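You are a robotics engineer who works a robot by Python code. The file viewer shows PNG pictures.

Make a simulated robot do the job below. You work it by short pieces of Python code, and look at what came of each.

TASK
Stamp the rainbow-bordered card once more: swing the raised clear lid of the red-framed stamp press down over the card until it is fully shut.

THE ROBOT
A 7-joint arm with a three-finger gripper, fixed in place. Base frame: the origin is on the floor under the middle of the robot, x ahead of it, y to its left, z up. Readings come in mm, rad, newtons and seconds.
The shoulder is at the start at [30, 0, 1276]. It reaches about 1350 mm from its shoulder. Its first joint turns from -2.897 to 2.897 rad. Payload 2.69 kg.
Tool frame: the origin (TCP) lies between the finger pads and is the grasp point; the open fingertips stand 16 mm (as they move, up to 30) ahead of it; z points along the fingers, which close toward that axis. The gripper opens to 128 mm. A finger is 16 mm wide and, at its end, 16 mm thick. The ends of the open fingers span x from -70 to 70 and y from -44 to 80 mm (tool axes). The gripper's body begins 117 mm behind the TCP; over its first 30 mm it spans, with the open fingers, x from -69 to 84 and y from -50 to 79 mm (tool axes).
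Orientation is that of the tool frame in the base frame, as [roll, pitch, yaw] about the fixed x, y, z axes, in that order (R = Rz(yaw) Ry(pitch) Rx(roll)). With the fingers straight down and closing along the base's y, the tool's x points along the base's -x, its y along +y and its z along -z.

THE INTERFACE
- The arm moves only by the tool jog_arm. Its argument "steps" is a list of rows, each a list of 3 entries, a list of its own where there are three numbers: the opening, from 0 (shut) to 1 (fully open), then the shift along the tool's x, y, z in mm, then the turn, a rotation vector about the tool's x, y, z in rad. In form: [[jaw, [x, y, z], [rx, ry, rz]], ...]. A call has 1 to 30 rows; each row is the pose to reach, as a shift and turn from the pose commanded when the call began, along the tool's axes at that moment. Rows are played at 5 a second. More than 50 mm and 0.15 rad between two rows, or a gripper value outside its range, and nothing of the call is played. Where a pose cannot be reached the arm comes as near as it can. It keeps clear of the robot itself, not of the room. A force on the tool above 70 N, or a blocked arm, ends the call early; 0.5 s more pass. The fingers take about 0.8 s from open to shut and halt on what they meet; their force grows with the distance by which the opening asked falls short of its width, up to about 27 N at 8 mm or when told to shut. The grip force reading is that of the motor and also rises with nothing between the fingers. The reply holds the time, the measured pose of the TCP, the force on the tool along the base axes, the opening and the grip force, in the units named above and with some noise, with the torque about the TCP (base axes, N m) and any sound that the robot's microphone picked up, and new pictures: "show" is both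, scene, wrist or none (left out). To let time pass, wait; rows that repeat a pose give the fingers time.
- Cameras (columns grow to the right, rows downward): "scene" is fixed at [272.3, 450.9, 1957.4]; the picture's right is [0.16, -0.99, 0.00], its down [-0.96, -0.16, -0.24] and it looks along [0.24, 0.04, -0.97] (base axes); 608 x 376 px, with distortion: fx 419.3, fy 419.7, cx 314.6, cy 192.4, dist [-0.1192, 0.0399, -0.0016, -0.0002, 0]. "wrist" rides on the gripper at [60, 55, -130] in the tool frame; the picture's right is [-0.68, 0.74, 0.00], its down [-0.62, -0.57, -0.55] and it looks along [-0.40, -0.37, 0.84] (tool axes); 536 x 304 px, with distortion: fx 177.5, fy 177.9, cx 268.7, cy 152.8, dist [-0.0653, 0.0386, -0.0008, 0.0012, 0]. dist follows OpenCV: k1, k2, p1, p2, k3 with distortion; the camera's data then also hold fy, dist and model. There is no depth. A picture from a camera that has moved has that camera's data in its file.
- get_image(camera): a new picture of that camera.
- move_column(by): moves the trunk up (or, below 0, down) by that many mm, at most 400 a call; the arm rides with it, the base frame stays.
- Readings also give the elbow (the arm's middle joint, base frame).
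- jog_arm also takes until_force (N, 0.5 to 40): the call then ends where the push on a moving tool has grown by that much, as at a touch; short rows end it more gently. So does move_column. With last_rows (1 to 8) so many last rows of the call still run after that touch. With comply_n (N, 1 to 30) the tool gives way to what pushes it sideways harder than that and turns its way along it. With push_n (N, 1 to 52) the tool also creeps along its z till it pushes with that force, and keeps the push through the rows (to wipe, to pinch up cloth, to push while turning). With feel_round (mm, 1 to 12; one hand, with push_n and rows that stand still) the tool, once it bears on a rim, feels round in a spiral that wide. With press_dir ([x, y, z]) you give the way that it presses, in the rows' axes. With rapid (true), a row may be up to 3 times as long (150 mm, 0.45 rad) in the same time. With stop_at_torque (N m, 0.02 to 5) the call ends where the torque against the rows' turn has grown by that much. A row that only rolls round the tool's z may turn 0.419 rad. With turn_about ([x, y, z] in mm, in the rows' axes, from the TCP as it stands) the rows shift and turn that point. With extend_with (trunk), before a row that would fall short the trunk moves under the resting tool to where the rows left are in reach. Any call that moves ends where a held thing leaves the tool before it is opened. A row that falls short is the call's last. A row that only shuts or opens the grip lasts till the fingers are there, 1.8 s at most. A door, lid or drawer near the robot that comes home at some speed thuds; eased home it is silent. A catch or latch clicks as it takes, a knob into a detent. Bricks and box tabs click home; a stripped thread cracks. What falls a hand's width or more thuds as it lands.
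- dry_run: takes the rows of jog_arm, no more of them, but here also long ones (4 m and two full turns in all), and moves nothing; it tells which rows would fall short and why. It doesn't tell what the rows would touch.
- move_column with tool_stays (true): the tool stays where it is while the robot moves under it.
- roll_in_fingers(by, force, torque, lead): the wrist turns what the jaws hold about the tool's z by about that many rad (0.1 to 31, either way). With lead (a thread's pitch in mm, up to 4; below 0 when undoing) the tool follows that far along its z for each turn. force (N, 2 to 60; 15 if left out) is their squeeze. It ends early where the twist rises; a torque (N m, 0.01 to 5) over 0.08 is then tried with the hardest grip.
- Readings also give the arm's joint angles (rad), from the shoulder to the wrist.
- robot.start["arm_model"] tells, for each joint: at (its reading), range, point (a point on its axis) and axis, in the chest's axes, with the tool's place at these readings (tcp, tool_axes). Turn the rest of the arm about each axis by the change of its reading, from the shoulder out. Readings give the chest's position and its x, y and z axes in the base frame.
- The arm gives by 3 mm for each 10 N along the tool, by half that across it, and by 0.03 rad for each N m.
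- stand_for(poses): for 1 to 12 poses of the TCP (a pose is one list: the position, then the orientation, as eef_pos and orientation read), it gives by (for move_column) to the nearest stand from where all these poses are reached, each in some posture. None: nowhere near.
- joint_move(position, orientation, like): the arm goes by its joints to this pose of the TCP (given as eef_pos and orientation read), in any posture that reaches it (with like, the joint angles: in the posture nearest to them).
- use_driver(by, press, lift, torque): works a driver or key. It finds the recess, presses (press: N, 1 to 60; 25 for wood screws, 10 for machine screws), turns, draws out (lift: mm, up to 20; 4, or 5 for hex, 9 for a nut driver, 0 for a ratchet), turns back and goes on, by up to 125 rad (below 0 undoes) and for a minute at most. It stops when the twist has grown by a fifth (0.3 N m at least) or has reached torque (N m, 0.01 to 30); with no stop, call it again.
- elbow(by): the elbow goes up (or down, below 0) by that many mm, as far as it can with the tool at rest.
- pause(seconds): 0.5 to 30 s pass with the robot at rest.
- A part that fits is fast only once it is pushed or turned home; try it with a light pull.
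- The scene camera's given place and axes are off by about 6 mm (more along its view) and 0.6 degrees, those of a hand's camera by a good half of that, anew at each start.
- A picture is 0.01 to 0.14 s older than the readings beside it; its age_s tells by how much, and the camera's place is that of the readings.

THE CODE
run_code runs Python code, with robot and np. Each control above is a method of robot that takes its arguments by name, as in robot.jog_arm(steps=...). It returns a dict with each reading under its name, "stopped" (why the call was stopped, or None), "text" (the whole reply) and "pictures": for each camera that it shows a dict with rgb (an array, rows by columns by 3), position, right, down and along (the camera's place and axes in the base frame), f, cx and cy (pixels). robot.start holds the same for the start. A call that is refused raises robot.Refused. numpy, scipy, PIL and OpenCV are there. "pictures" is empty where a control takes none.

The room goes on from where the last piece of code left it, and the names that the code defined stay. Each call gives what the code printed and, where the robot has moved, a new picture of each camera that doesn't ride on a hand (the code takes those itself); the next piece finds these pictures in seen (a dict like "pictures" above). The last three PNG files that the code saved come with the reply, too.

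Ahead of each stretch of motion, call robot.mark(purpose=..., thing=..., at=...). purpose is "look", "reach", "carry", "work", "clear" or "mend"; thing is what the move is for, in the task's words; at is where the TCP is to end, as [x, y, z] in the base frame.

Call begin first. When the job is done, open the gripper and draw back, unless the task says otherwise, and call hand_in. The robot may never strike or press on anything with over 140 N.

Request:
begin()

```text
The code runs in /workdir/runs/start0.
time_s: 0.0
eef_pos: [761.2, 104.8, 1201.5]
orientation: [-3.141, 0.0, 3.141]
wrist_force: [-0.4, 1.3, -0.8]
moment: [0.0, 0.03, 0.01]
gripper_width: 127.7
finger_force: 0.0
joint angles: [-0.141, 0.36, 0.258, 1.555, 0.0, 0.969, 0.141]
elbow: [321.0, 42.2, 1733.3]
trunk travel left (down, up): [-223.0, 127.0]
chest position: [-0.6, 1.1, 1275.7]
chest axes: [[1.0, 0.0, -0.0001], [0.0, 1.0, 0.0], [0.0001, 0.0, 1.0]]
at 0 s; pictures: scene
```

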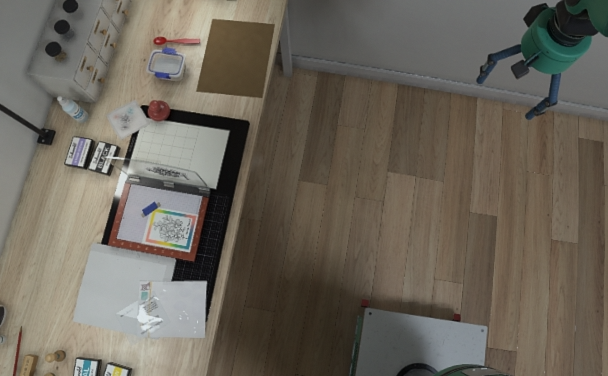

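```python
from PIL import Image
import cv2
print(robot.start.keys())
print(robot.start['arm_model'])
r=robot.get_image(camera='scene')
print(r['text'])
p=r['pictures']['scene']
print({k:v for k,v in p.items() if k!='rgb'})
S0=p
im=Image.fromarray(p['rgb'])
im.resize((1824,1128),Image.LANCZOS).save('s_full.png')
im.crop((85,120,245,280)).resize((1280,1280),Image.BICUBIC).save('s_crop.png')
r=robot.get_image(camera='wrist')
p=r['pictures']['wrist']
print({k:v for k,v in p.items() if k!='rgb'})
W0=p
Image.fromarray(p['rgb']).resize((1608,912),Image.LANCZOS).save('w.png')
```

```text
dict_keys(['stopped', 'text', 'time_s', 'eef_pos', 'orientation', 'wrist_force', 'moment', 'gripper_width', 'finger_force', 'joint angles', 'elbow', 'trunk travel left (down, up)', 'chest position', 'chest axes', 'pictures', 'arm_model'])
{'at': [-0.14102, 0.35919, 0.25779, 1.55561, 0.0, 0.96901, 0.14102], 'range': [[-2.86234, 2.86234], [-1.46608, 2.05949], [-0.45379, 1.65806], [0.03491, 2.56563], [-2.86234, 2.86234], [-2.00713, 2.00713], [-3.00197, 3.00197]], 'point': [[29.9, 0.0, -177.7], [29.9, -0.1, 0.3], [125.8, 13.6, 258.3], [319.9, 41.1, 457.1], [478.1, 63.6, 402.0], [760.5, 103.6, 206.2], [760.5, 103.6, 136.2]], 'axis': [[0.0001, 0.0, -1.0], [-0.1405, 0.9901, 0.0], [-0.1405, 0.9901, 0.0], [-0.1405, 0.9901, 0.0], [0.8162, 0.1159, -0.566], [-0.1406, 0.9901, 0.0], [0.0002, 0.0, -1.0]], 'slides': [False, False, False, False, False, False, False], 'tcp': [760.5, 103.6, -73.8], 'tool_axes': [[-1.0, -0.0001, -0.0002], [-0.0001, 1.0, 0.0], [0.0002, 0.0, -1.0]]}
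taken
{'position': array([ 272.3,  450.9, 1957.4]), 'right': array([ 0.1617, -0.9868,  0.    ]), 'down': array([-0.9572, -0.1568, -0.2432]), 'along': array([ 0.24  ,  0.0393, -0.97  ]), 'f': 419.3, 'cx': 314.6, 'cy': 192.4, 'fy': 419.7, 'dist': array([-0.1192,  0.0399, -0.0016, -0.0002,  0.    ]), 'model': 'radial', 'age_s': 0.02}
{'position': array([ 702.8,  158.3, 1331.5]), 'right': array([ 0.6774,  0.7356, -0.0011]), 'down': array([ 0.6157, -0.5661,  0.5482]), 'along': array([ 0.4026, -0.372 , -0.8364]), 'f': 177.5, 'cx': 268.7, 'cy': 152.8, 'fy': 177.9, 'dist': array([-0.0653,  0.0386, -0.0008,  0.0012,  0.    ]), 'model': 'radial', 'age_s': 0.032}
at 0 s; pictures: s_full.png, s_crop.png, w.png
```

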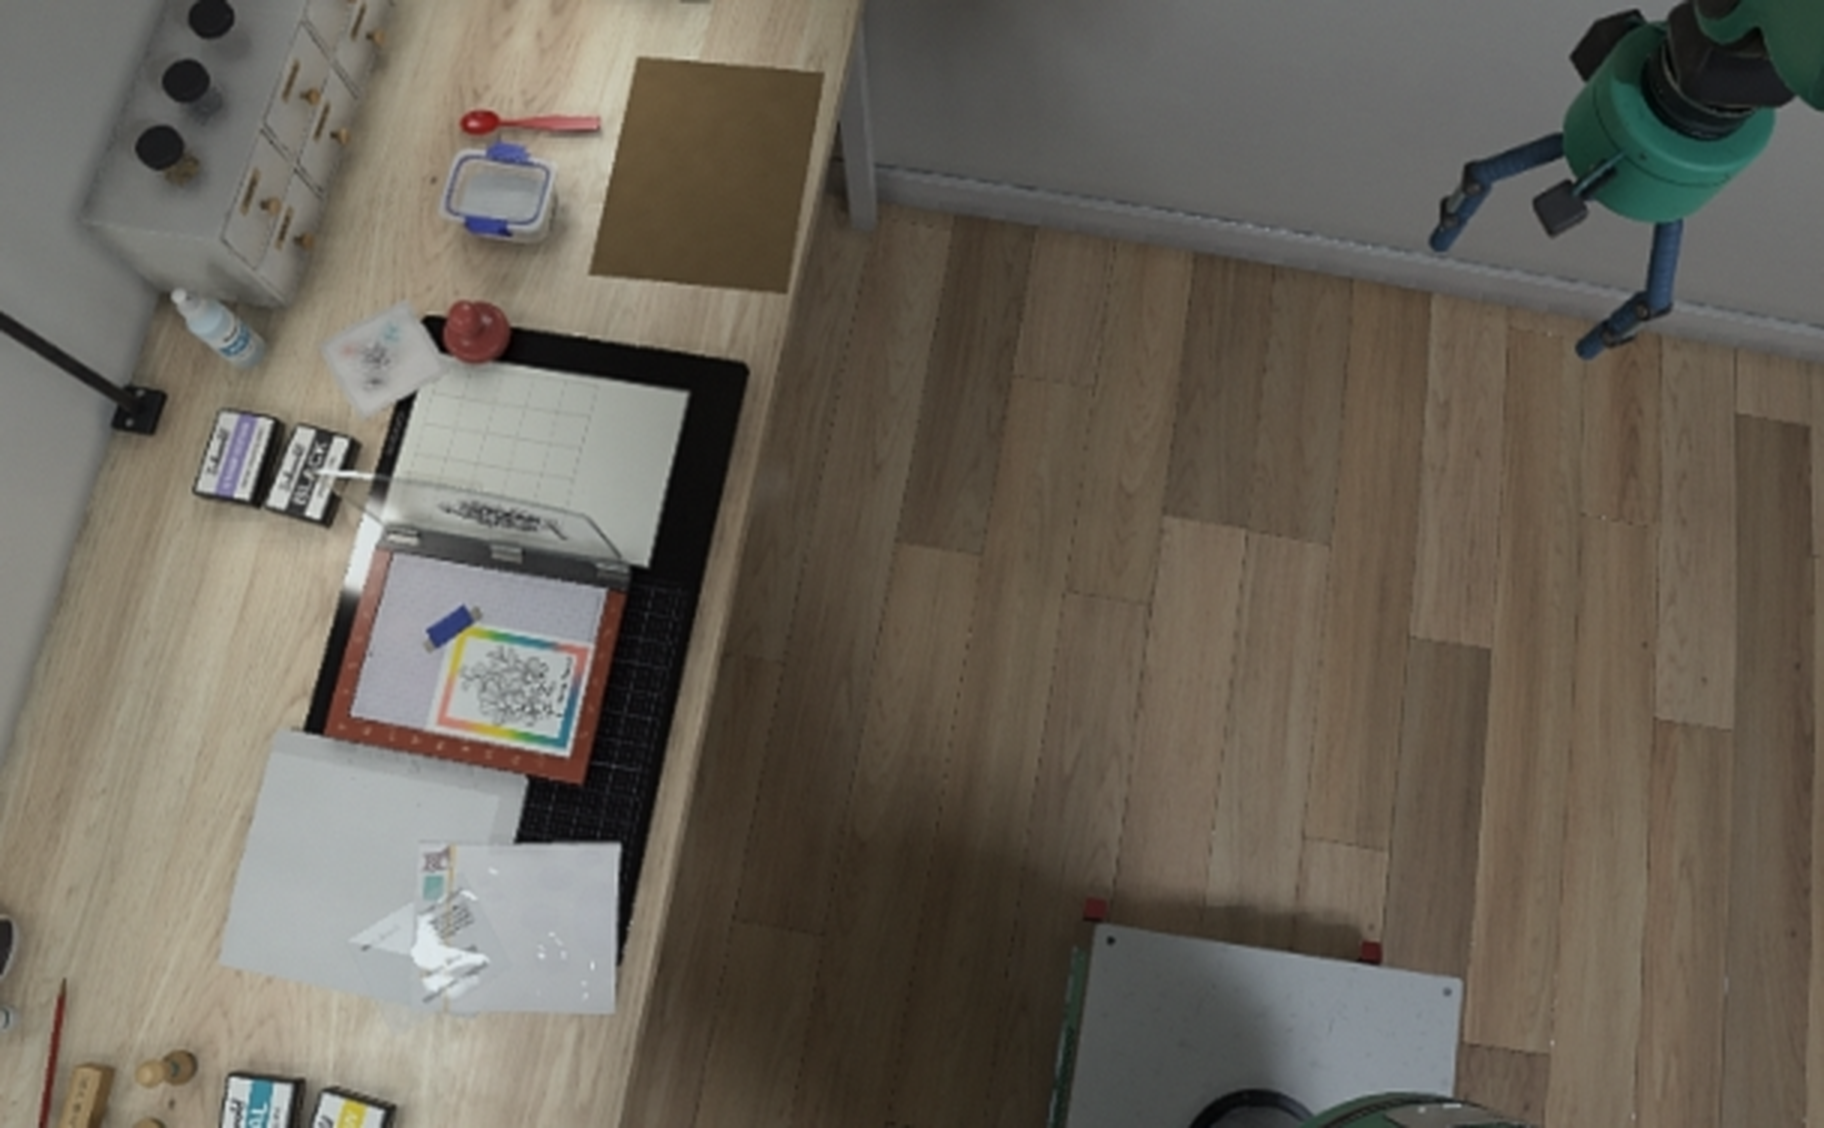

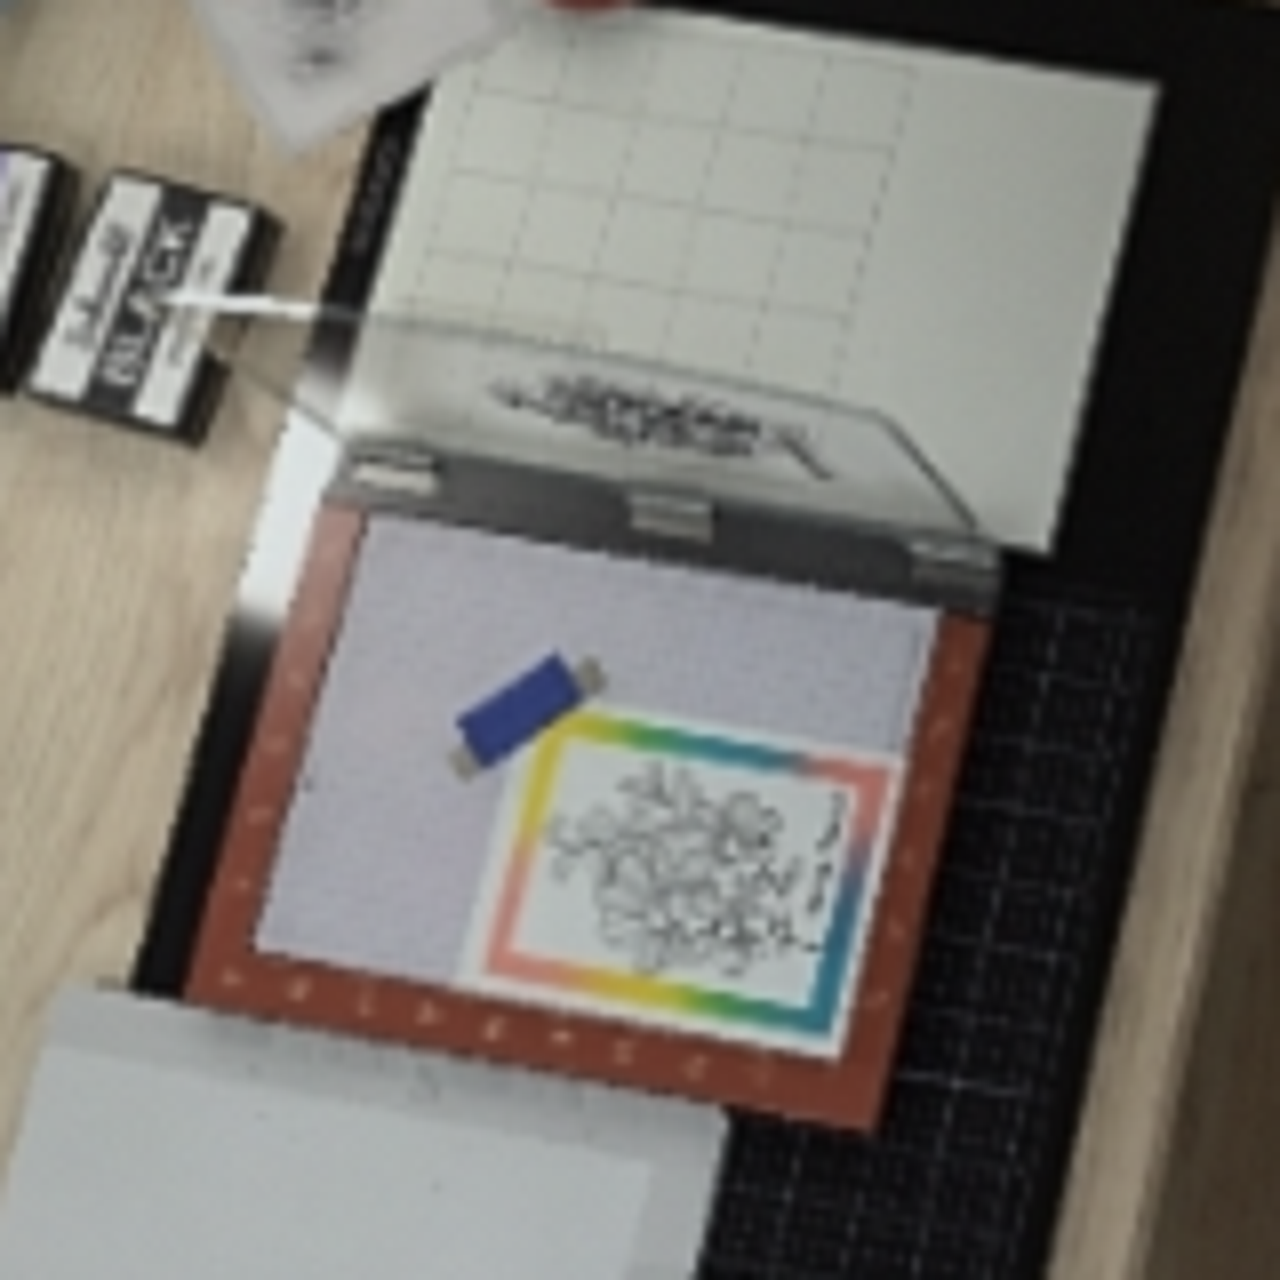

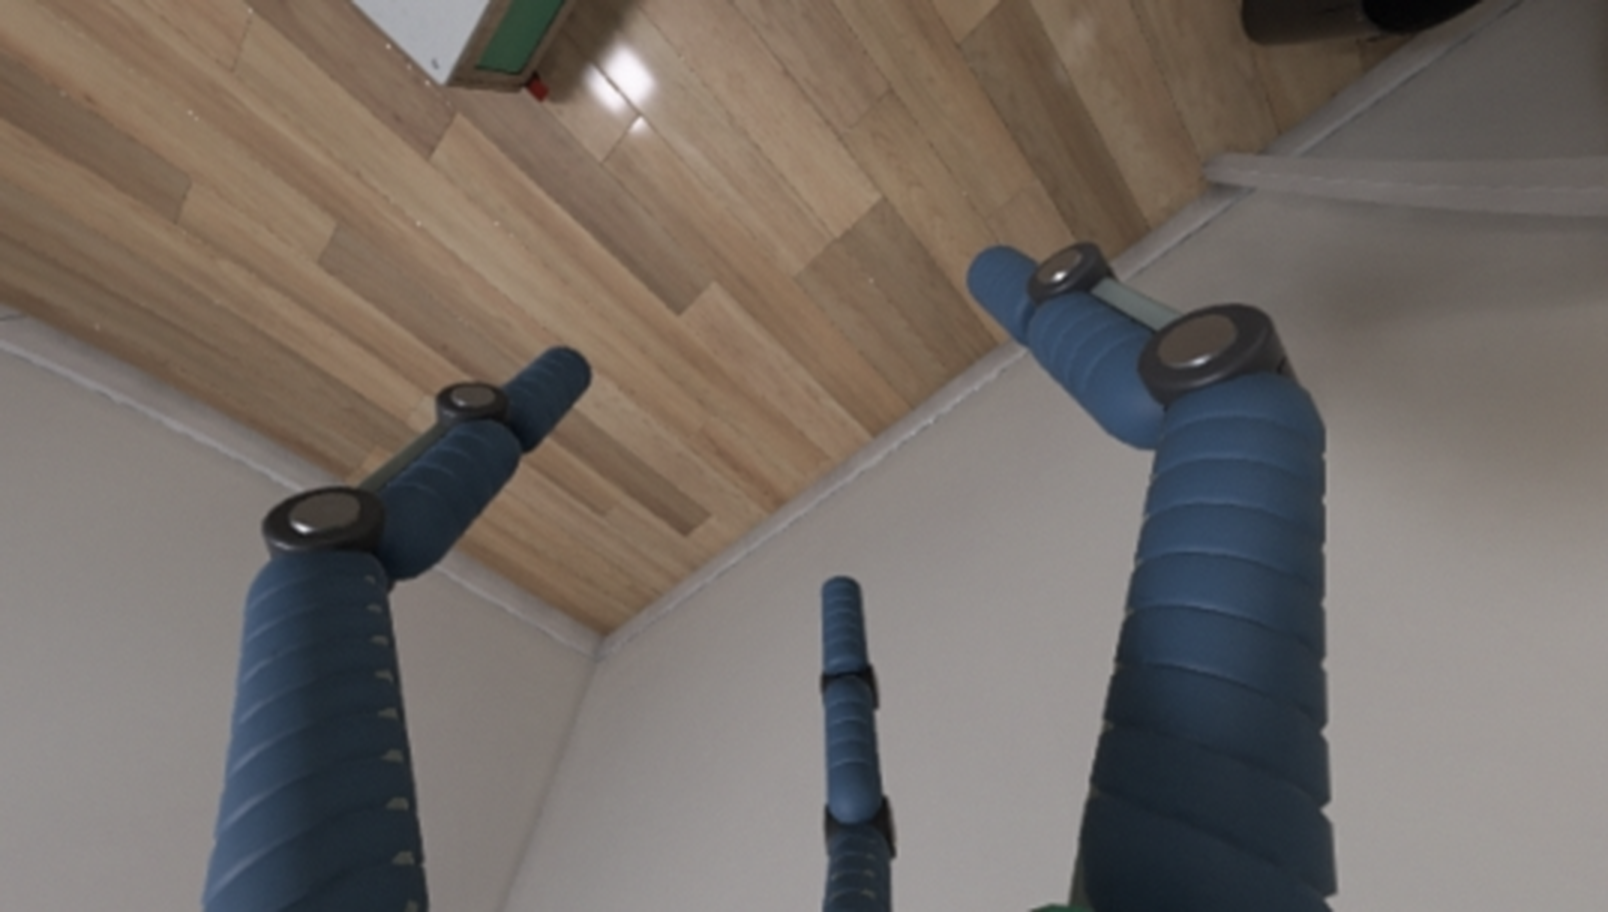

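```python
def avg(cam,n=12):
    a=[]
    for i in range(n):
        p=robot.get_image(camera=cam)['pictures'][cam]
        a.append(p['rgb'].astype(float))
    q=dict(p); q['rgb']=np.clip(np.mean(a,0),0,255).astype(np.uint8); q['flt']=np.mean(a,0)
    return q
def Kof(p): return np.array([[p['f'],0,p['cx']],[0,p['fy'],p['cy']],[0,0,1]])
def Rof(p): return np.stack([p['right'],p['down'],p['along']],1)
def ray(p,uv):
    n=cv2.undistortPointsIter(np.array([[uv]],float),Kof(p),np.array(p['dist'],float),None,None,(cv2.TERM_CRITERIA_COUNT|cv2.TERM_CRITERIA_EPS,100,1e-9))[0,0]
    d=Rof(p)@np.array([n[0],n[1],1]); return d/np.linalg.norm(d)
def onz(p,uv,z):
    d=ray(p,uv); o=np.array(p['position']); return o+d*(z-o[2])/d[2]
def proj(p,P):
    P=np.atleast_2d(np.array(P,float)); c=(P-p['position'])@Rof(p)
    uv,_=cv2.projectPoints(c,np.zeros(3),np.zeros(3),Kof(p),np.array(p['dist'],float)); return uv[:,0]
def crop(p,box,s,name,gamma=1.0):
    a=p.get('flt',p['rgb']).astype(np.float32)
    a=a[box[1]:box[3],box[0]:box[2]]
    a=cv2.resize(a,None,fx=s,fy=s,interpolation=cv2.INTER_CUBIC)
    a=255*(np.clip(a,0,255)/255)**gamma
    Image.fromarray(a.astype(np.uint8)).save(name)
S0=avg('scene',16)
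crop(S0,(95,140,225,210),12,'a.png')
crop(S0,(240,0,330,110),10,'b.png',0.7)
c2p=lambda x,y:(85+(x+.5)/8-.5,120+(y+.5)/8-.5)
pts={'FL':(186,1000),'FR':(876,1133),'BR':(993,618),'BL':(322,503),'cardFL':(458,985),'cardFR':(836,1057),'cardBR':(905,757),'inFL':(255,948),'inBL':(366,516),'inBR':(940,610)}
for z in (700,750,800,850,900,950):
    P={k:onz(S0,c2p(*v),z) for k,v in pts.items()}
    d=lambda a,b:round(np.linalg.norm(P[a]-P[b]),1)
    print(z,P['FL'].round(),P['FR'].round(),P['BR'].round(),P['BL'].round(),d('FL','FR'),d('BL','BR'),d('FL','BL'),d('FR','BR'),'card',d('cardFL','cardFR'),d('cardFR','cardBR'),'in',d('inFL','cardFR'),d('inFL','inBL'))
print('leg',onz(S0,(288,76),0),onz(S0,(291.5,75),0))
for z in (700,750,800,850,900,950):
    print(z,onz(S0,(287,1),z).round(),onz(S0,(207,375),z).round(),onz(S0,(248,170),z).round())
```

```text
700 [ 316. 1105.  700.] [314. 825. 700.] [516. 824. 700.] [ 517. 1104.  700.] 279.8 279.3 201.5 201.9 card 152.2 117.2 in 236.1 174.9
750 [ 314. 1079.  750.] [313. 810. 750.] [506. 809. 750.] [ 508. 1078.  750.] 268.7 268.2 193.5 193.9 card 146.2 112.6 in 226.7 167.9
800 [ 312. 1053.  800.] [311. 795. 800.] [497. 795. 800.] [ 498. 1052.  800.] 257.5 257.1 185.5 185.8 card 140.1 107.9 in 217.3 161.0
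850 [ 311. 1027.  850.] [309. 780. 850.] [487. 780. 850.] [ 488. 1026.  850.] 246.4 246.0 177.5 177.8 card 134.0 103.3 in 208.0 154.0
900 [ 309. 1001.  900.] [308. 766. 900.] [477. 765. 900.] [ 478. 1000.  900.] 235.3 234.9 169.5 169.8 card 128.0 98.6 in 198.6 147.0
950 [307. 975. 950.] [306. 751. 950.] [468. 750. 950.] [469. 974. 950.] 224.2 223.8 161.5 161.7 card 121.9 93.9 in 189.2 140.1
leg [1351.49231415  768.32474621    0.        ] [1.36016560e+03 7.51314787e+02 2.27373675e-13]
700 [1264.  713.  700.] [  1. 719. 700.] [621. 720. 700.]
750 [1225.  703.  750.] [ 12. 708. 750.] [607. 709. 750.]
800 [1185.  693.  800.] [ 23. 698. 800.] [593. 699. 800.]
850 [1146.  682.  850.] [ 33. 687. 850.] [579. 688. 850.]
900 [1106.  672.  900.] [ 44. 676. 900.] [566. 677. 900.]
950 [1067.  661.  950.] [ 55. 666. 950.] [552. 667. 950.]
at 0 s; pictures: a.png, b.png
```

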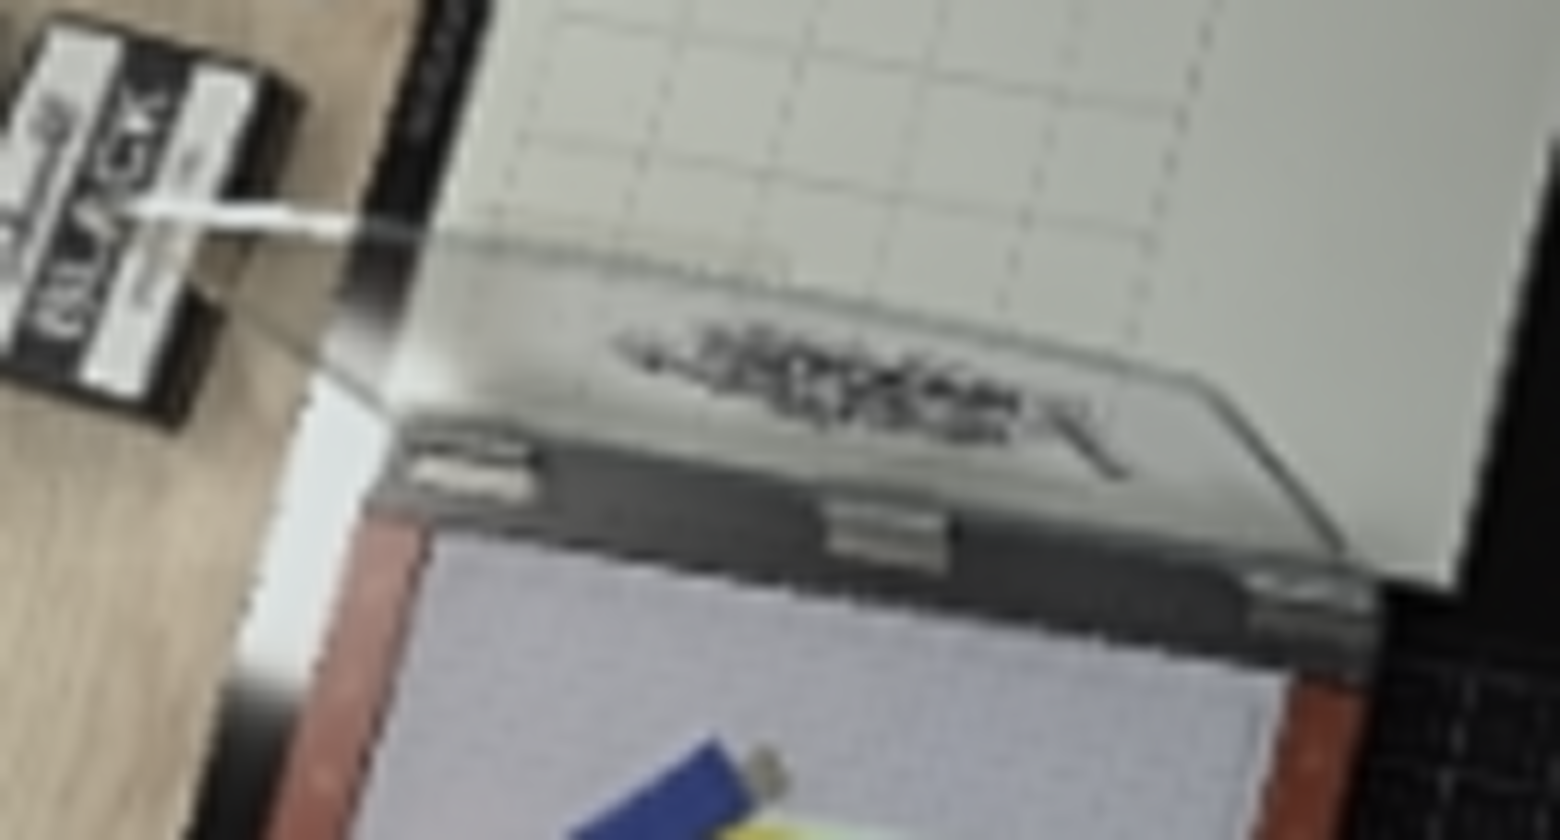

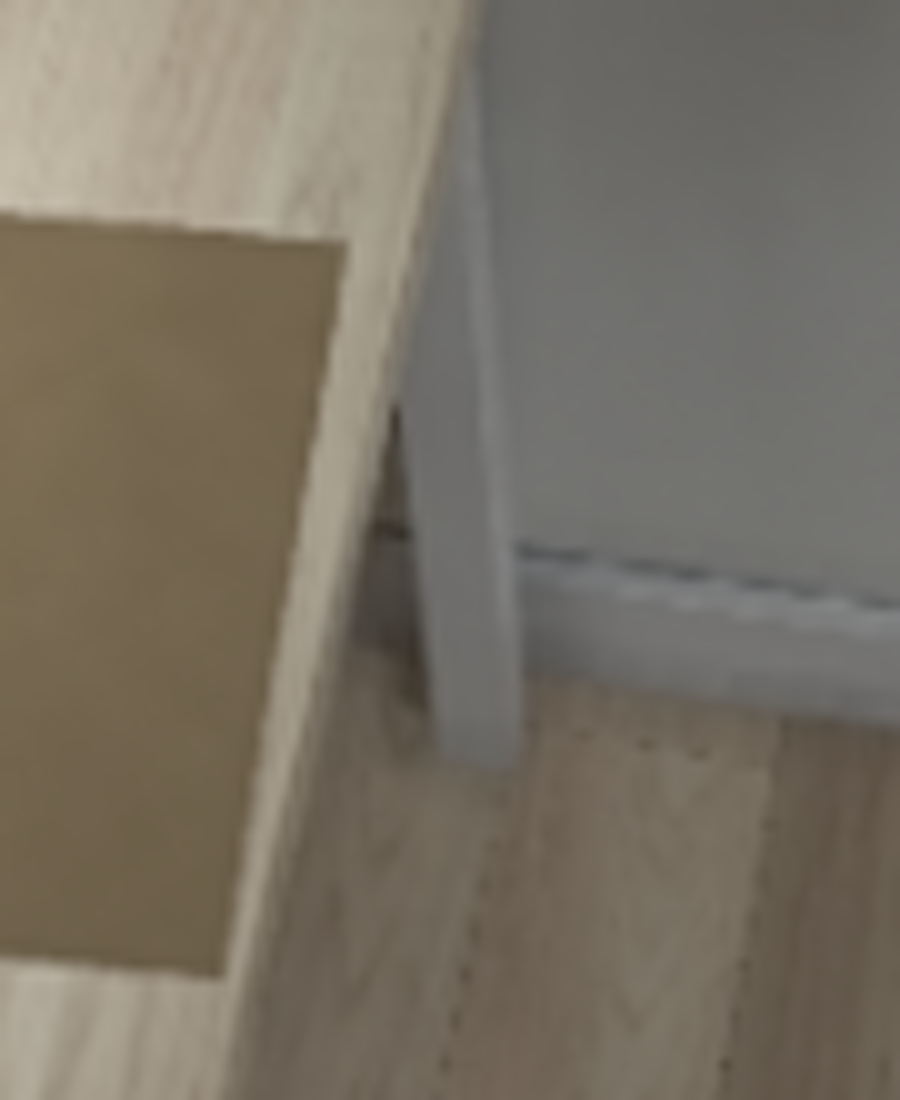

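```python
a2p=lambda x,y:(95+(x+.5)/12-.5,140+(y+.5)/12-.5)
def ony(p,uv,y):
    d=ray(p,uv); o=np.array(p['position']); return o+d*(y-o[1])/d[1]
print('topR',ony(S0,a2p(1195,378),795),'topL',ony(S0,a2p(120,203),1053))
for z in (800,810):
  for n,q in dict(hL=(475,462),hM=(888,522),hR=(1312,595),baseR=(1380,590),baseL=(398,425)).items(): print(z,n,onz(S0,a2p(*q),z).round(1))
for z in (960,980,1000,1010):
    print(z,onz(S0,a2p(1195,378),z).round(),onz(S0,a2p(120,203),z).round())
for n,q in dict(lampbase=(46,137),redknob=(159,111),ink=(105,160),bottle=(82,118),drawers=(95,102),tub=(168,70)).items(): print(n,onz(S0,q,795).round())
crop(S0,(0,60,130,200),8,'b.png',0.8)
crop(S0,(450,0,608,140),8,'c.png',0.6)
```

```text
topR [522.02824148 795.         969.86464595] topL [ 529.93412264 1053.          941.4517962 ]
800 hL [ 515.5 1027.1  800. ]
800 hM [517.5 920.6 800. ]
800 hR [516.6 813.4 800. ]
800 baseR [520.5 797.4 800. ]
800 baseL [ 521.5 1049.1  800. ]
810 hL [ 513.4 1022.1  810. ]
810 hM [515.4 916.6 810. ]
810 hR [514.5 810.3 810. ]
810 baseR [518.4 794.4 810. ]
810 baseL [ 519.3 1043.9  810. ]
960 [525. 798. 960.] [ 525. 1042.  960.]
980 [519. 791. 980.] [ 520. 1030.  980.]
1000 [ 514.  784. 1000.] [ 515. 1018. 1000.]
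1010 [ 512.  781. 1010.] [ 513. 1012. 1010.]
lampbase [ 599. 1349.  795.]
redknob [ 736. 1010.  795.]
ink [ 556. 1135.  795.]
bottle [ 677. 1251.  795.]
drawers [ 736. 1225.  795.]
tub [ 878. 1020.  795.]
at 0 s; pictures: b.png, c.png
```

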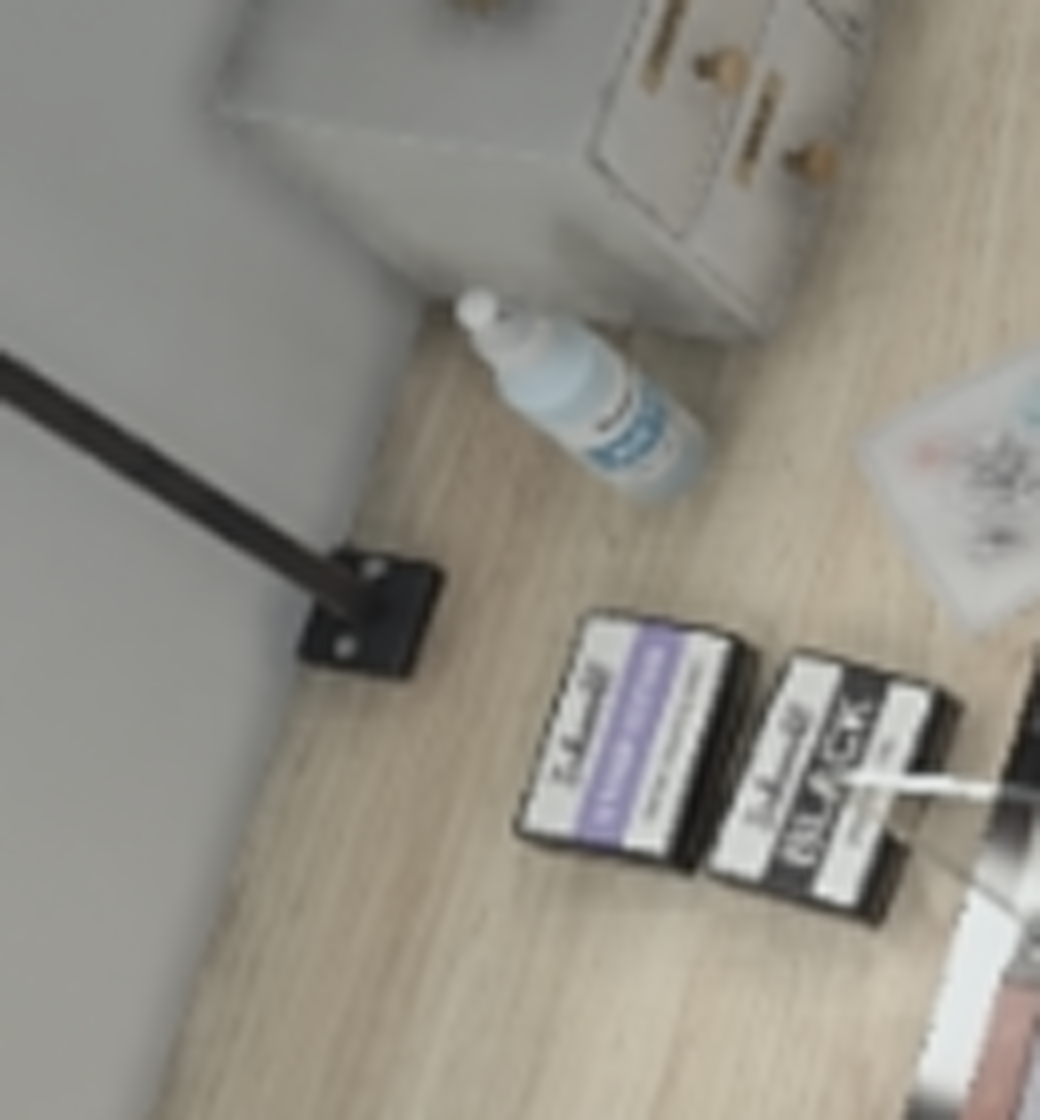

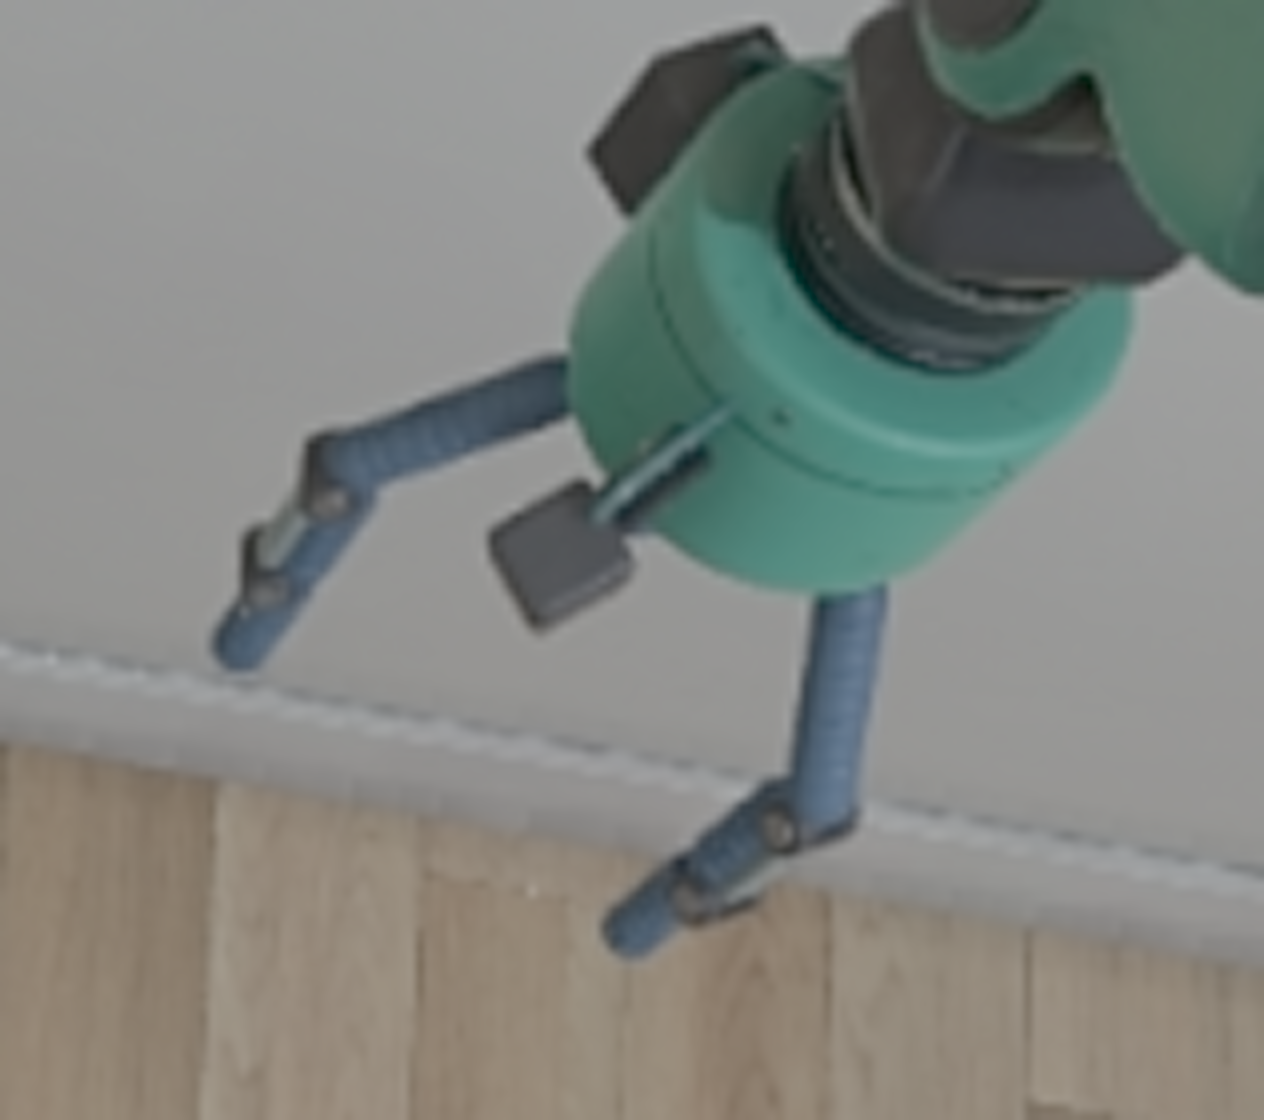

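```python
from scipy.spatial.transform import Rotation as Ro, Slerp
def Rt(phi):  # tool y toward -x (single finger on the card side), tilted by phi toward +x
    z=np.array([np.sin(phi),0,-np.cos(phi)]); x=np.array([0,-1.,0]); y=np.cross(z,x)
    return np.stack([x,y,z],1)
cmdP=np.array(robot.start['eef_pos'],float); cmdR=Ro.from_euler('xyz',robot.start['orientation']).as_matrix(); cmdJ=1.0
def rows(poses):
    return [[float(j),[float(v) for v in cmdR.T@(np.array(P)-cmdP)],[float(v) for v in Ro.from_matrix(cmdR.T@R).as_rotvec()]] for j,P,R in poses]
def ease(n,a=0.25):
    t=np.linspace(0,1,2001); v=np.minimum(1,np.minimum(t,1-t)/a); s=np.cumsum(v); s/=s[-1]
    return np.interp(np.arange(1,n+1)/n,t,s)
def line(j0,P0,R0,j1,P1,R1,n):
    sl=Slerp([0,1],Ro.from_matrix([R0,R1]))
    return [(j0+(j1-j0)*s,np.array(P0)+(np.array(P1)-np.array(P0))*s,sl(min(s,1)).as_matrix()) for s in ease(n)]
J=40/128
way=line(1,cmdP,cmdR,J,[515,820,1130],Rt(0),22)
print(max(np.linalg.norm(way[i+1][1]-way[i][1]) for i in range(21)))
test=[way[10],way[-1],(J,[520,865,975],Rt(0)),(J,[430,865,960],Rt(.35)),(J,[360,865,900],Rt(.7)),(J,[320,865,845],Rt(.87)),(J,[380,865,835],Rt(.3))]
print(robot.dry_run(steps=rows(test))['text'])
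```

```text
46.04615921763793
would fall short: row 6, 7 (row 6: the arm would meet the robot's body; short by 60.0 mm and 0.157 rad; another posture of the arm reaches the last pose; with extend_with the robot looks for a place from which the rows are in reach)
at 0 s; pictures: scene
```

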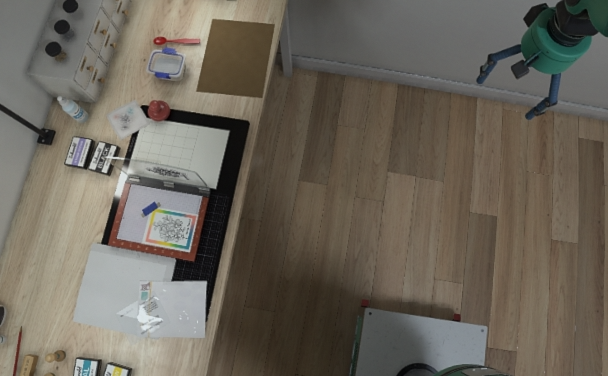

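```python
def eul(R): return [float(v) for v in Ro.from_matrix(R).as_euler('xyz')]
for y in (865,920):
  for phi in (0.0,0.5,0.7,0.87):
    test=[way[10],way[-1],(J,[520,y,975],Rt(0)),(J,[430,y,960],Rt(.4*phi)),(J,[360,y,900],Rt(.8*phi)),(J,[320,y,845],Rt(phi)),(J,[290,y,840],Rt(phi))]
    print(y,phi,robot.dry_run(steps=rows(test))['text'])
poses=[[520,865,975]+eul(Rt(0)),[360,865,900]+eul(Rt(.7)),[290,865,840]+eul(Rt(.87)),[380,865,830]+eul(Rt(.3))]
print(robot.stand_for(poses=poses)['text'])
```

```text
865 0.0 every row is in reach
865 0.5 would fall short: row 7 (row 7: the arm would meet the robot's body; short by 16.0 mm and 0.0 rad; no clear posture reaches the last pose from here; it does with the tool turned by [-0.157, 0.192, -0.087] rad about the base axes; with extend_with the robot looks for a place from which the rows are in reach)
865 0.7 would fall short: row 6, 7 (row 6: the arm would meet the robot's body; short by 30.0 mm and 0.07 rad; no clear posture reaches the last pose from here; it does with the tool turned by [0.0, 0.262, 0.0] rad about the base axes; with extend_with the robot looks for a place from which the rows are in reach)
865 0.87 would fall short: row 6, 7 (row 6: the arm would meet the robot's body; short by 60.0 mm and 0.175 rad; no clear posture reaches the last pose from here; it does with the tool turned by [0.0, 0.524, 0.0] rad about the base axes; with extend_with the robot looks for a place from which the rows are in reach)
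920 0.0 every row is in reach
920 0.5 would fall short: row 7 (row 7: the arm would meet the robot's body; short by 25.0 mm and 0.0 rad; no clear posture reaches the last pose from here; it does with the tool turned by [0.0, 0.262, 0.0] rad about the base axes; with extend_with the robot looks for a place from which the rows are in reach)
920 0.7 would fall short: row 6, 7 (row 6: the arm would meet the robot's body; short by 38.0 mm and 0.07 rad; no clear posture reaches the last pose from here; it does with the tool turned by [0.0, 0.524, 0.0] rad about the base axes; with extend_with the robot looks for a place from which the rows are in reach)
920 0.87 would fall short: row 6, 7 (row 6: the arm would meet the robot's body; short by 67.0 mm and 0.192 rad; no clear posture reaches the last pose from here; it does with the tool turned by [0.0, 0.524, 0.0] rad about the base axes; with extend_with the robot looks for a place from which the rows are in reach)
by: None
at 0 s; pictures: scene
```

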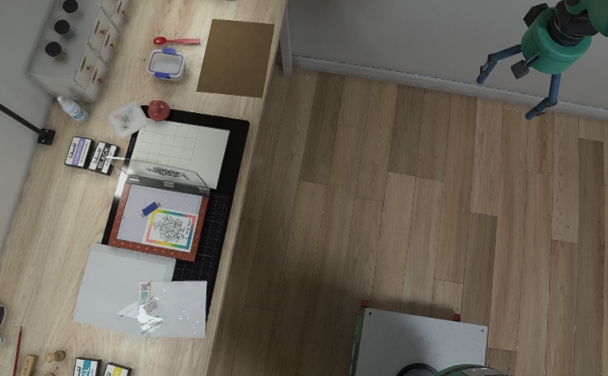

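```python
uC=np.array([np.cos(-np.pi/6),np.sin(-np.pi/6),0]); uA=np.array([0,1.,0]); uB=np.array([-np.cos(np.pi/6),-.5,0])
def Rs(roll,beta=np.radians(38)):
    # tool z toward +y and down by beta; finger C toward -x at roll 0, straight beneath at roll 90 deg
    z=np.array([0,np.cos(beta),-np.sin(beta)]); dn=np.array([0,-np.sin(beta),-np.cos(beta)])
    c=np.cos(roll)*np.array([-1.,0,0])+np.sin(roll)*dn
    B=np.stack([c,np.cross(z,c),z],1); T=np.stack([uC,np.cross([0,0,1.],uC),[0,0,1.]],1)
    return B@T.T
P1=np.array([520,695,1015.])
way=line(1,cmdP,cmdR,J,P1,Rs(0),20)
print(max(np.linalg.norm(way[i+1][1]-way[i][1]) for i in range(19)))
test=way[::3]+[way[-1],(J,[520,795,935],Rs(0)),(J,[450,795,920],Rs(.5)),(J,[405,795,875],Rs(1.05)),(J,[385,790,835],Rs(1.55)),(J,[385,775,830],Rs(1.57)),(J,[385,870,830],Rs(1.57))]
print(robot.dry_run(steps=rows(test))['text'])
print(robot.dry_run(steps=rows(way))['text'])
```

```text
44.2867288875072
every row is in reach
every row is in reach
at 0 s; pictures: scene
```

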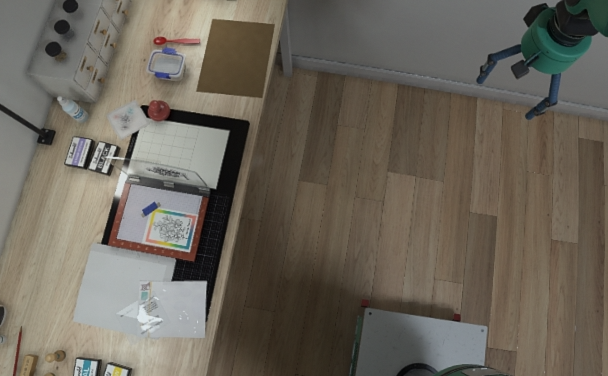

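```python
def go(poses,**kw):
    global cmdP,cmdR,cmdJ
    r=robot.jog_arm(steps=rows(poses),**kw)
    print(r['text'])
    if r['stopped'] is None:
        cmdJ,cmdP,cmdR=poses[-1][0],np.array(poses[-1][1],float),poses[-1][2]
    else:
        cmdP=np.array(r['eef_pos'],float); cmdR=Ro.from_euler('xyz',r['orientation']).as_matrix()
    return r
robot.mark(purpose='reach',thing='raised clear lid of the stamp press',at=[520,695,1015])
r1=go(way)
W1=avg('wrist',10); S1=avg('scene',10)
print({k:v for k,v in W1.items() if k not in('rgb','flt')})
crop(W1,(0,0,536,304),3,'w.png')
crop(S1,(80,80,340,290),6,'s.png')
```

```text
time_s: 4.8
eef_pos: [518.9, 694.6, 1014.7]
orientation: [2.305, -0.406, 2.8]
wrist_force: [0.1, 0.2, -0.2]
moment: [-0.03, 0.01, 0.01]
gripper_width: 39.8
finger_force: 0.1
joint angles: [-0.77, 0.419, 0.723, 1.461, 1.836, 0.627, -0.368]
elbow: [305.9, 266.8, 1598.7]
joints allow a turn about the tool's z of: [3.491, -3.142]
trunk travel left (down, up): [-223.0, 127.0]
chest position: [-0.7, 1.1, 1275.9]
chest axes: [[1.0, 0.0, 0.0], [0.0, 1.0, -0.0001], [0.0, 0.0001, 1.0]]
{'position': array([ 496.6,  639.3, 1156.6]), 'right': array([0.954 , 0.1855, 0.2356]), 'down': array([ 0.2516, -0.9227, -0.2923]), 'along': array([ 0.1632,  0.3382, -0.9268]), 'f': 177.5, 'cx': 268.7, 'cy': 152.8, 'fy': 177.9, 'dist': array([-0.0653,  0.0386, -0.0008,  0.0012,  0.    ]), 'model': 'radial', 'age_s': 0.051}
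at 5 s; pictures: scene, w.png, s.png
```

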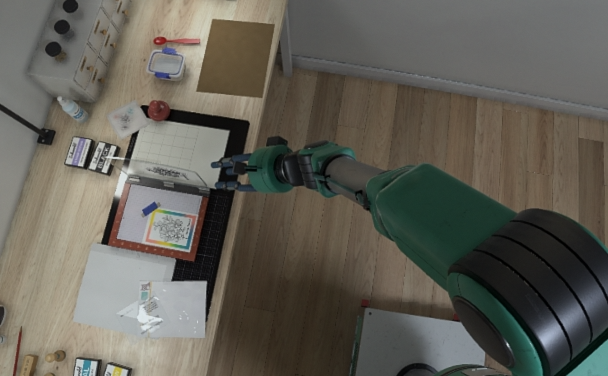

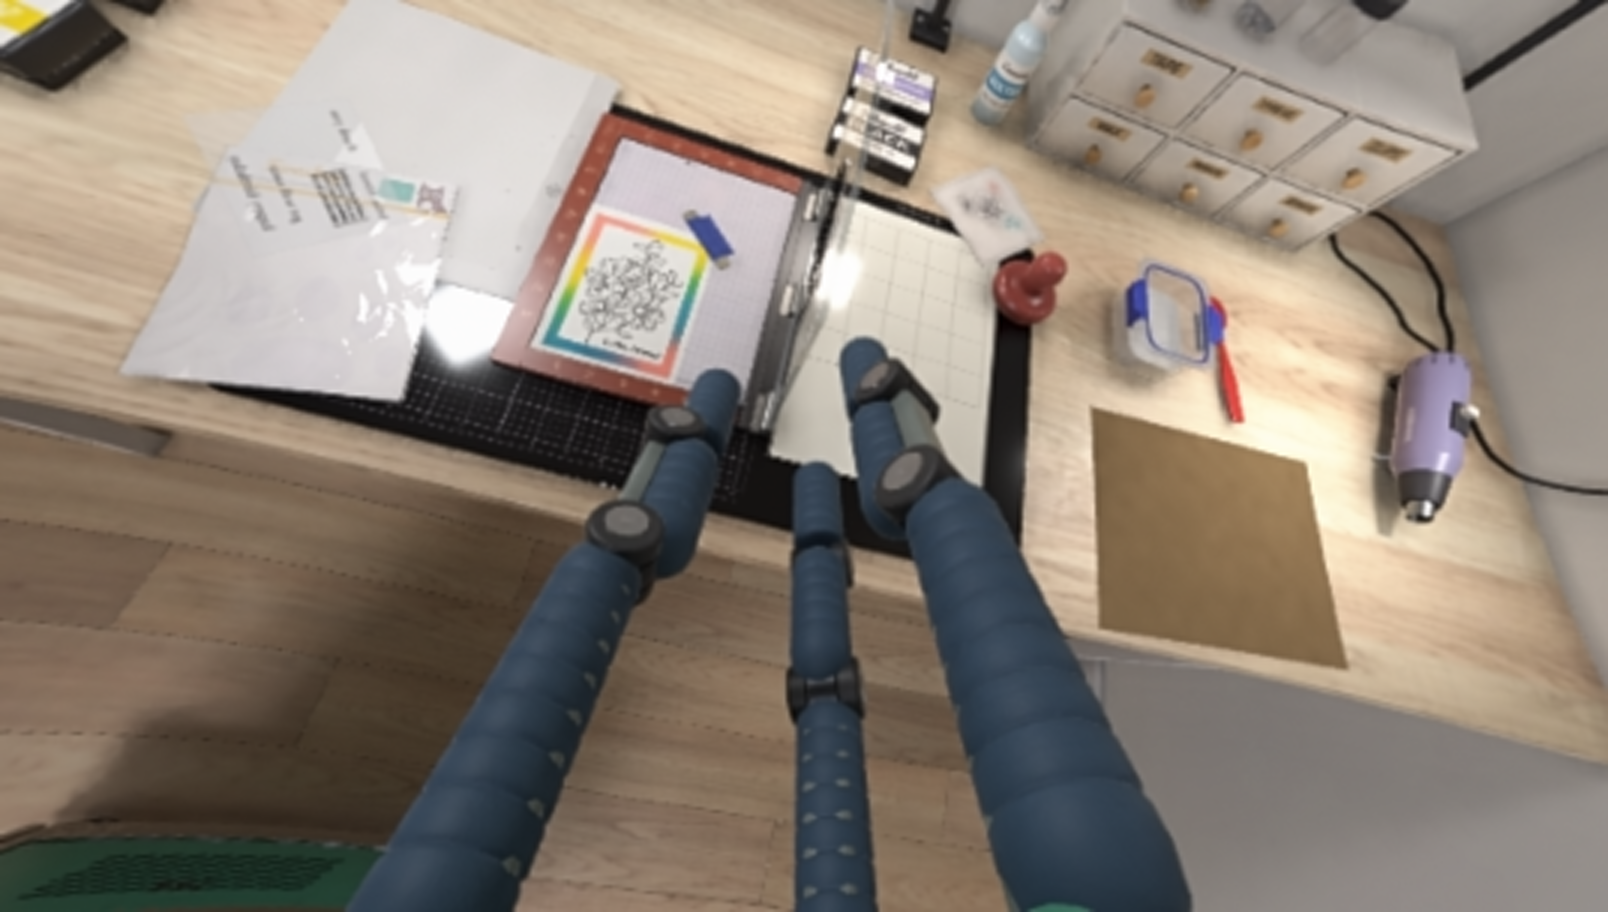

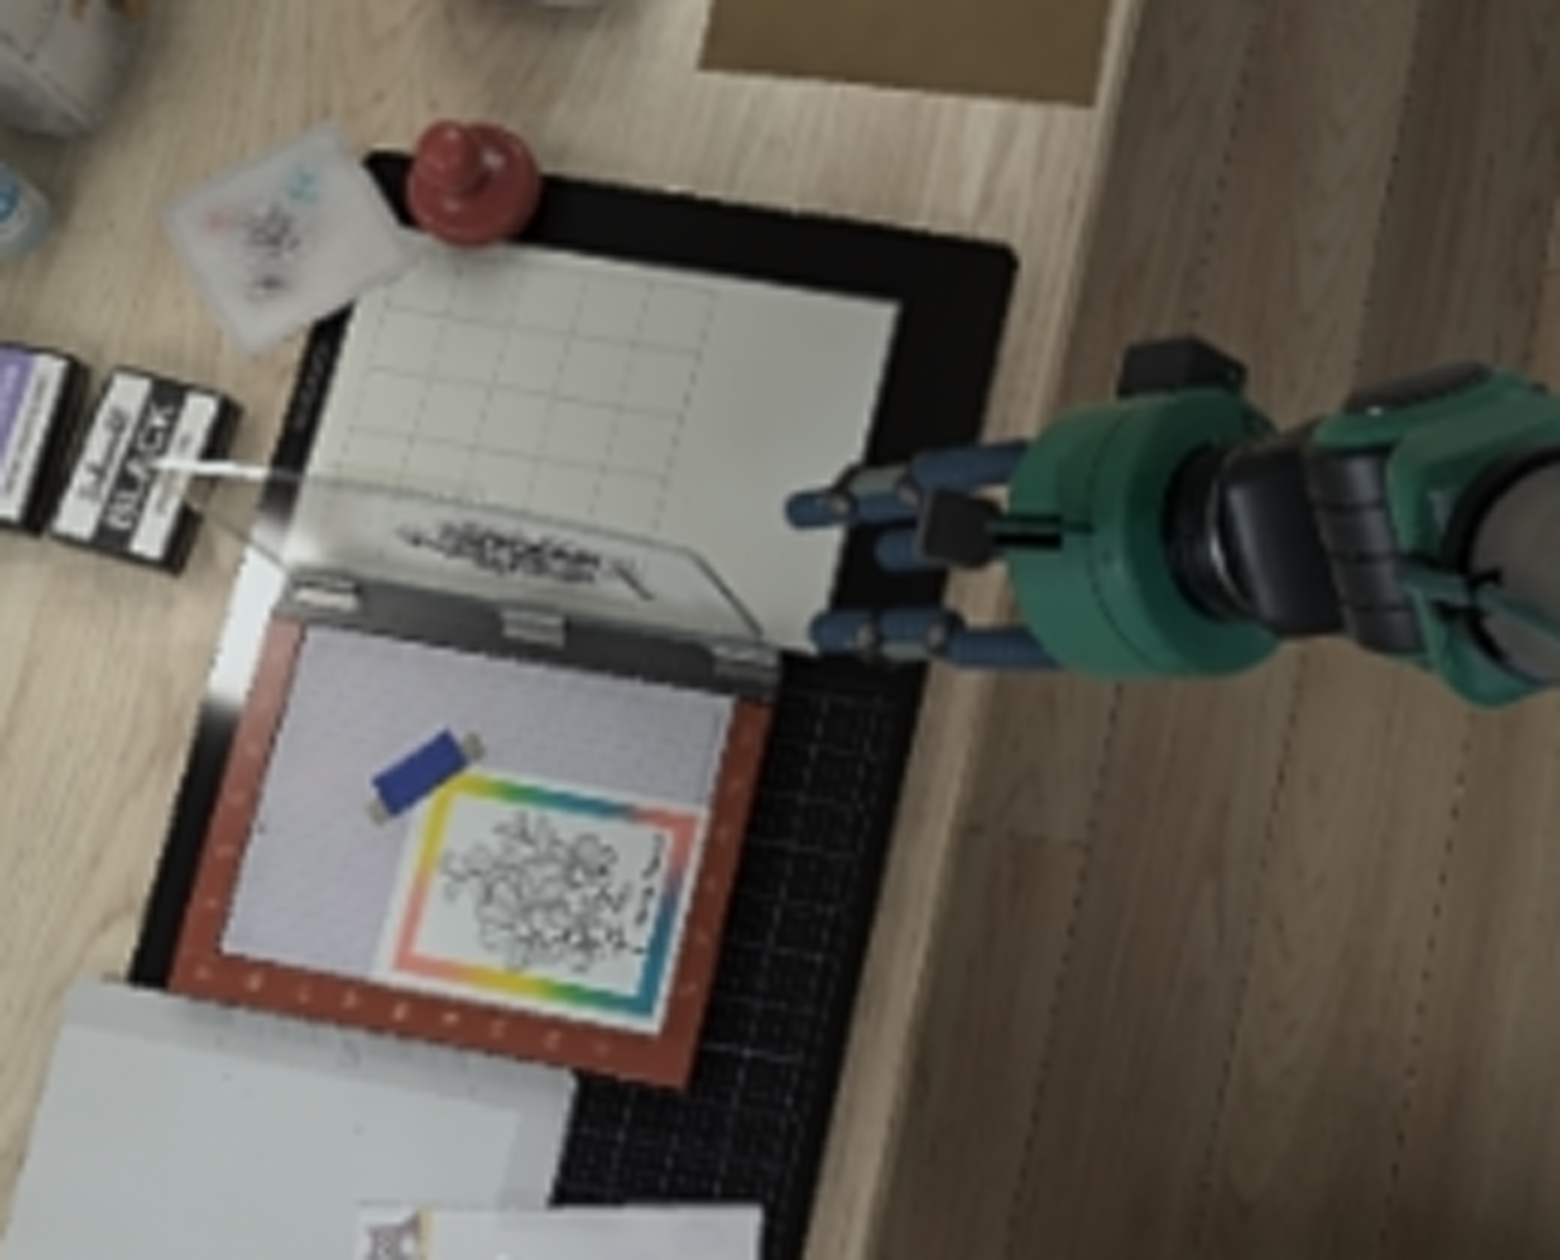

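```python
crop(W1,(150,0,320,170),8,'a.png')
crop(W1,(235,0,315,155),10,'b.png',1.6)
crop(S0,(95,140,225,270),11,'c.png',1.0)
```

```text
at 5 s; pictures: a.png, b.png, c.png
```

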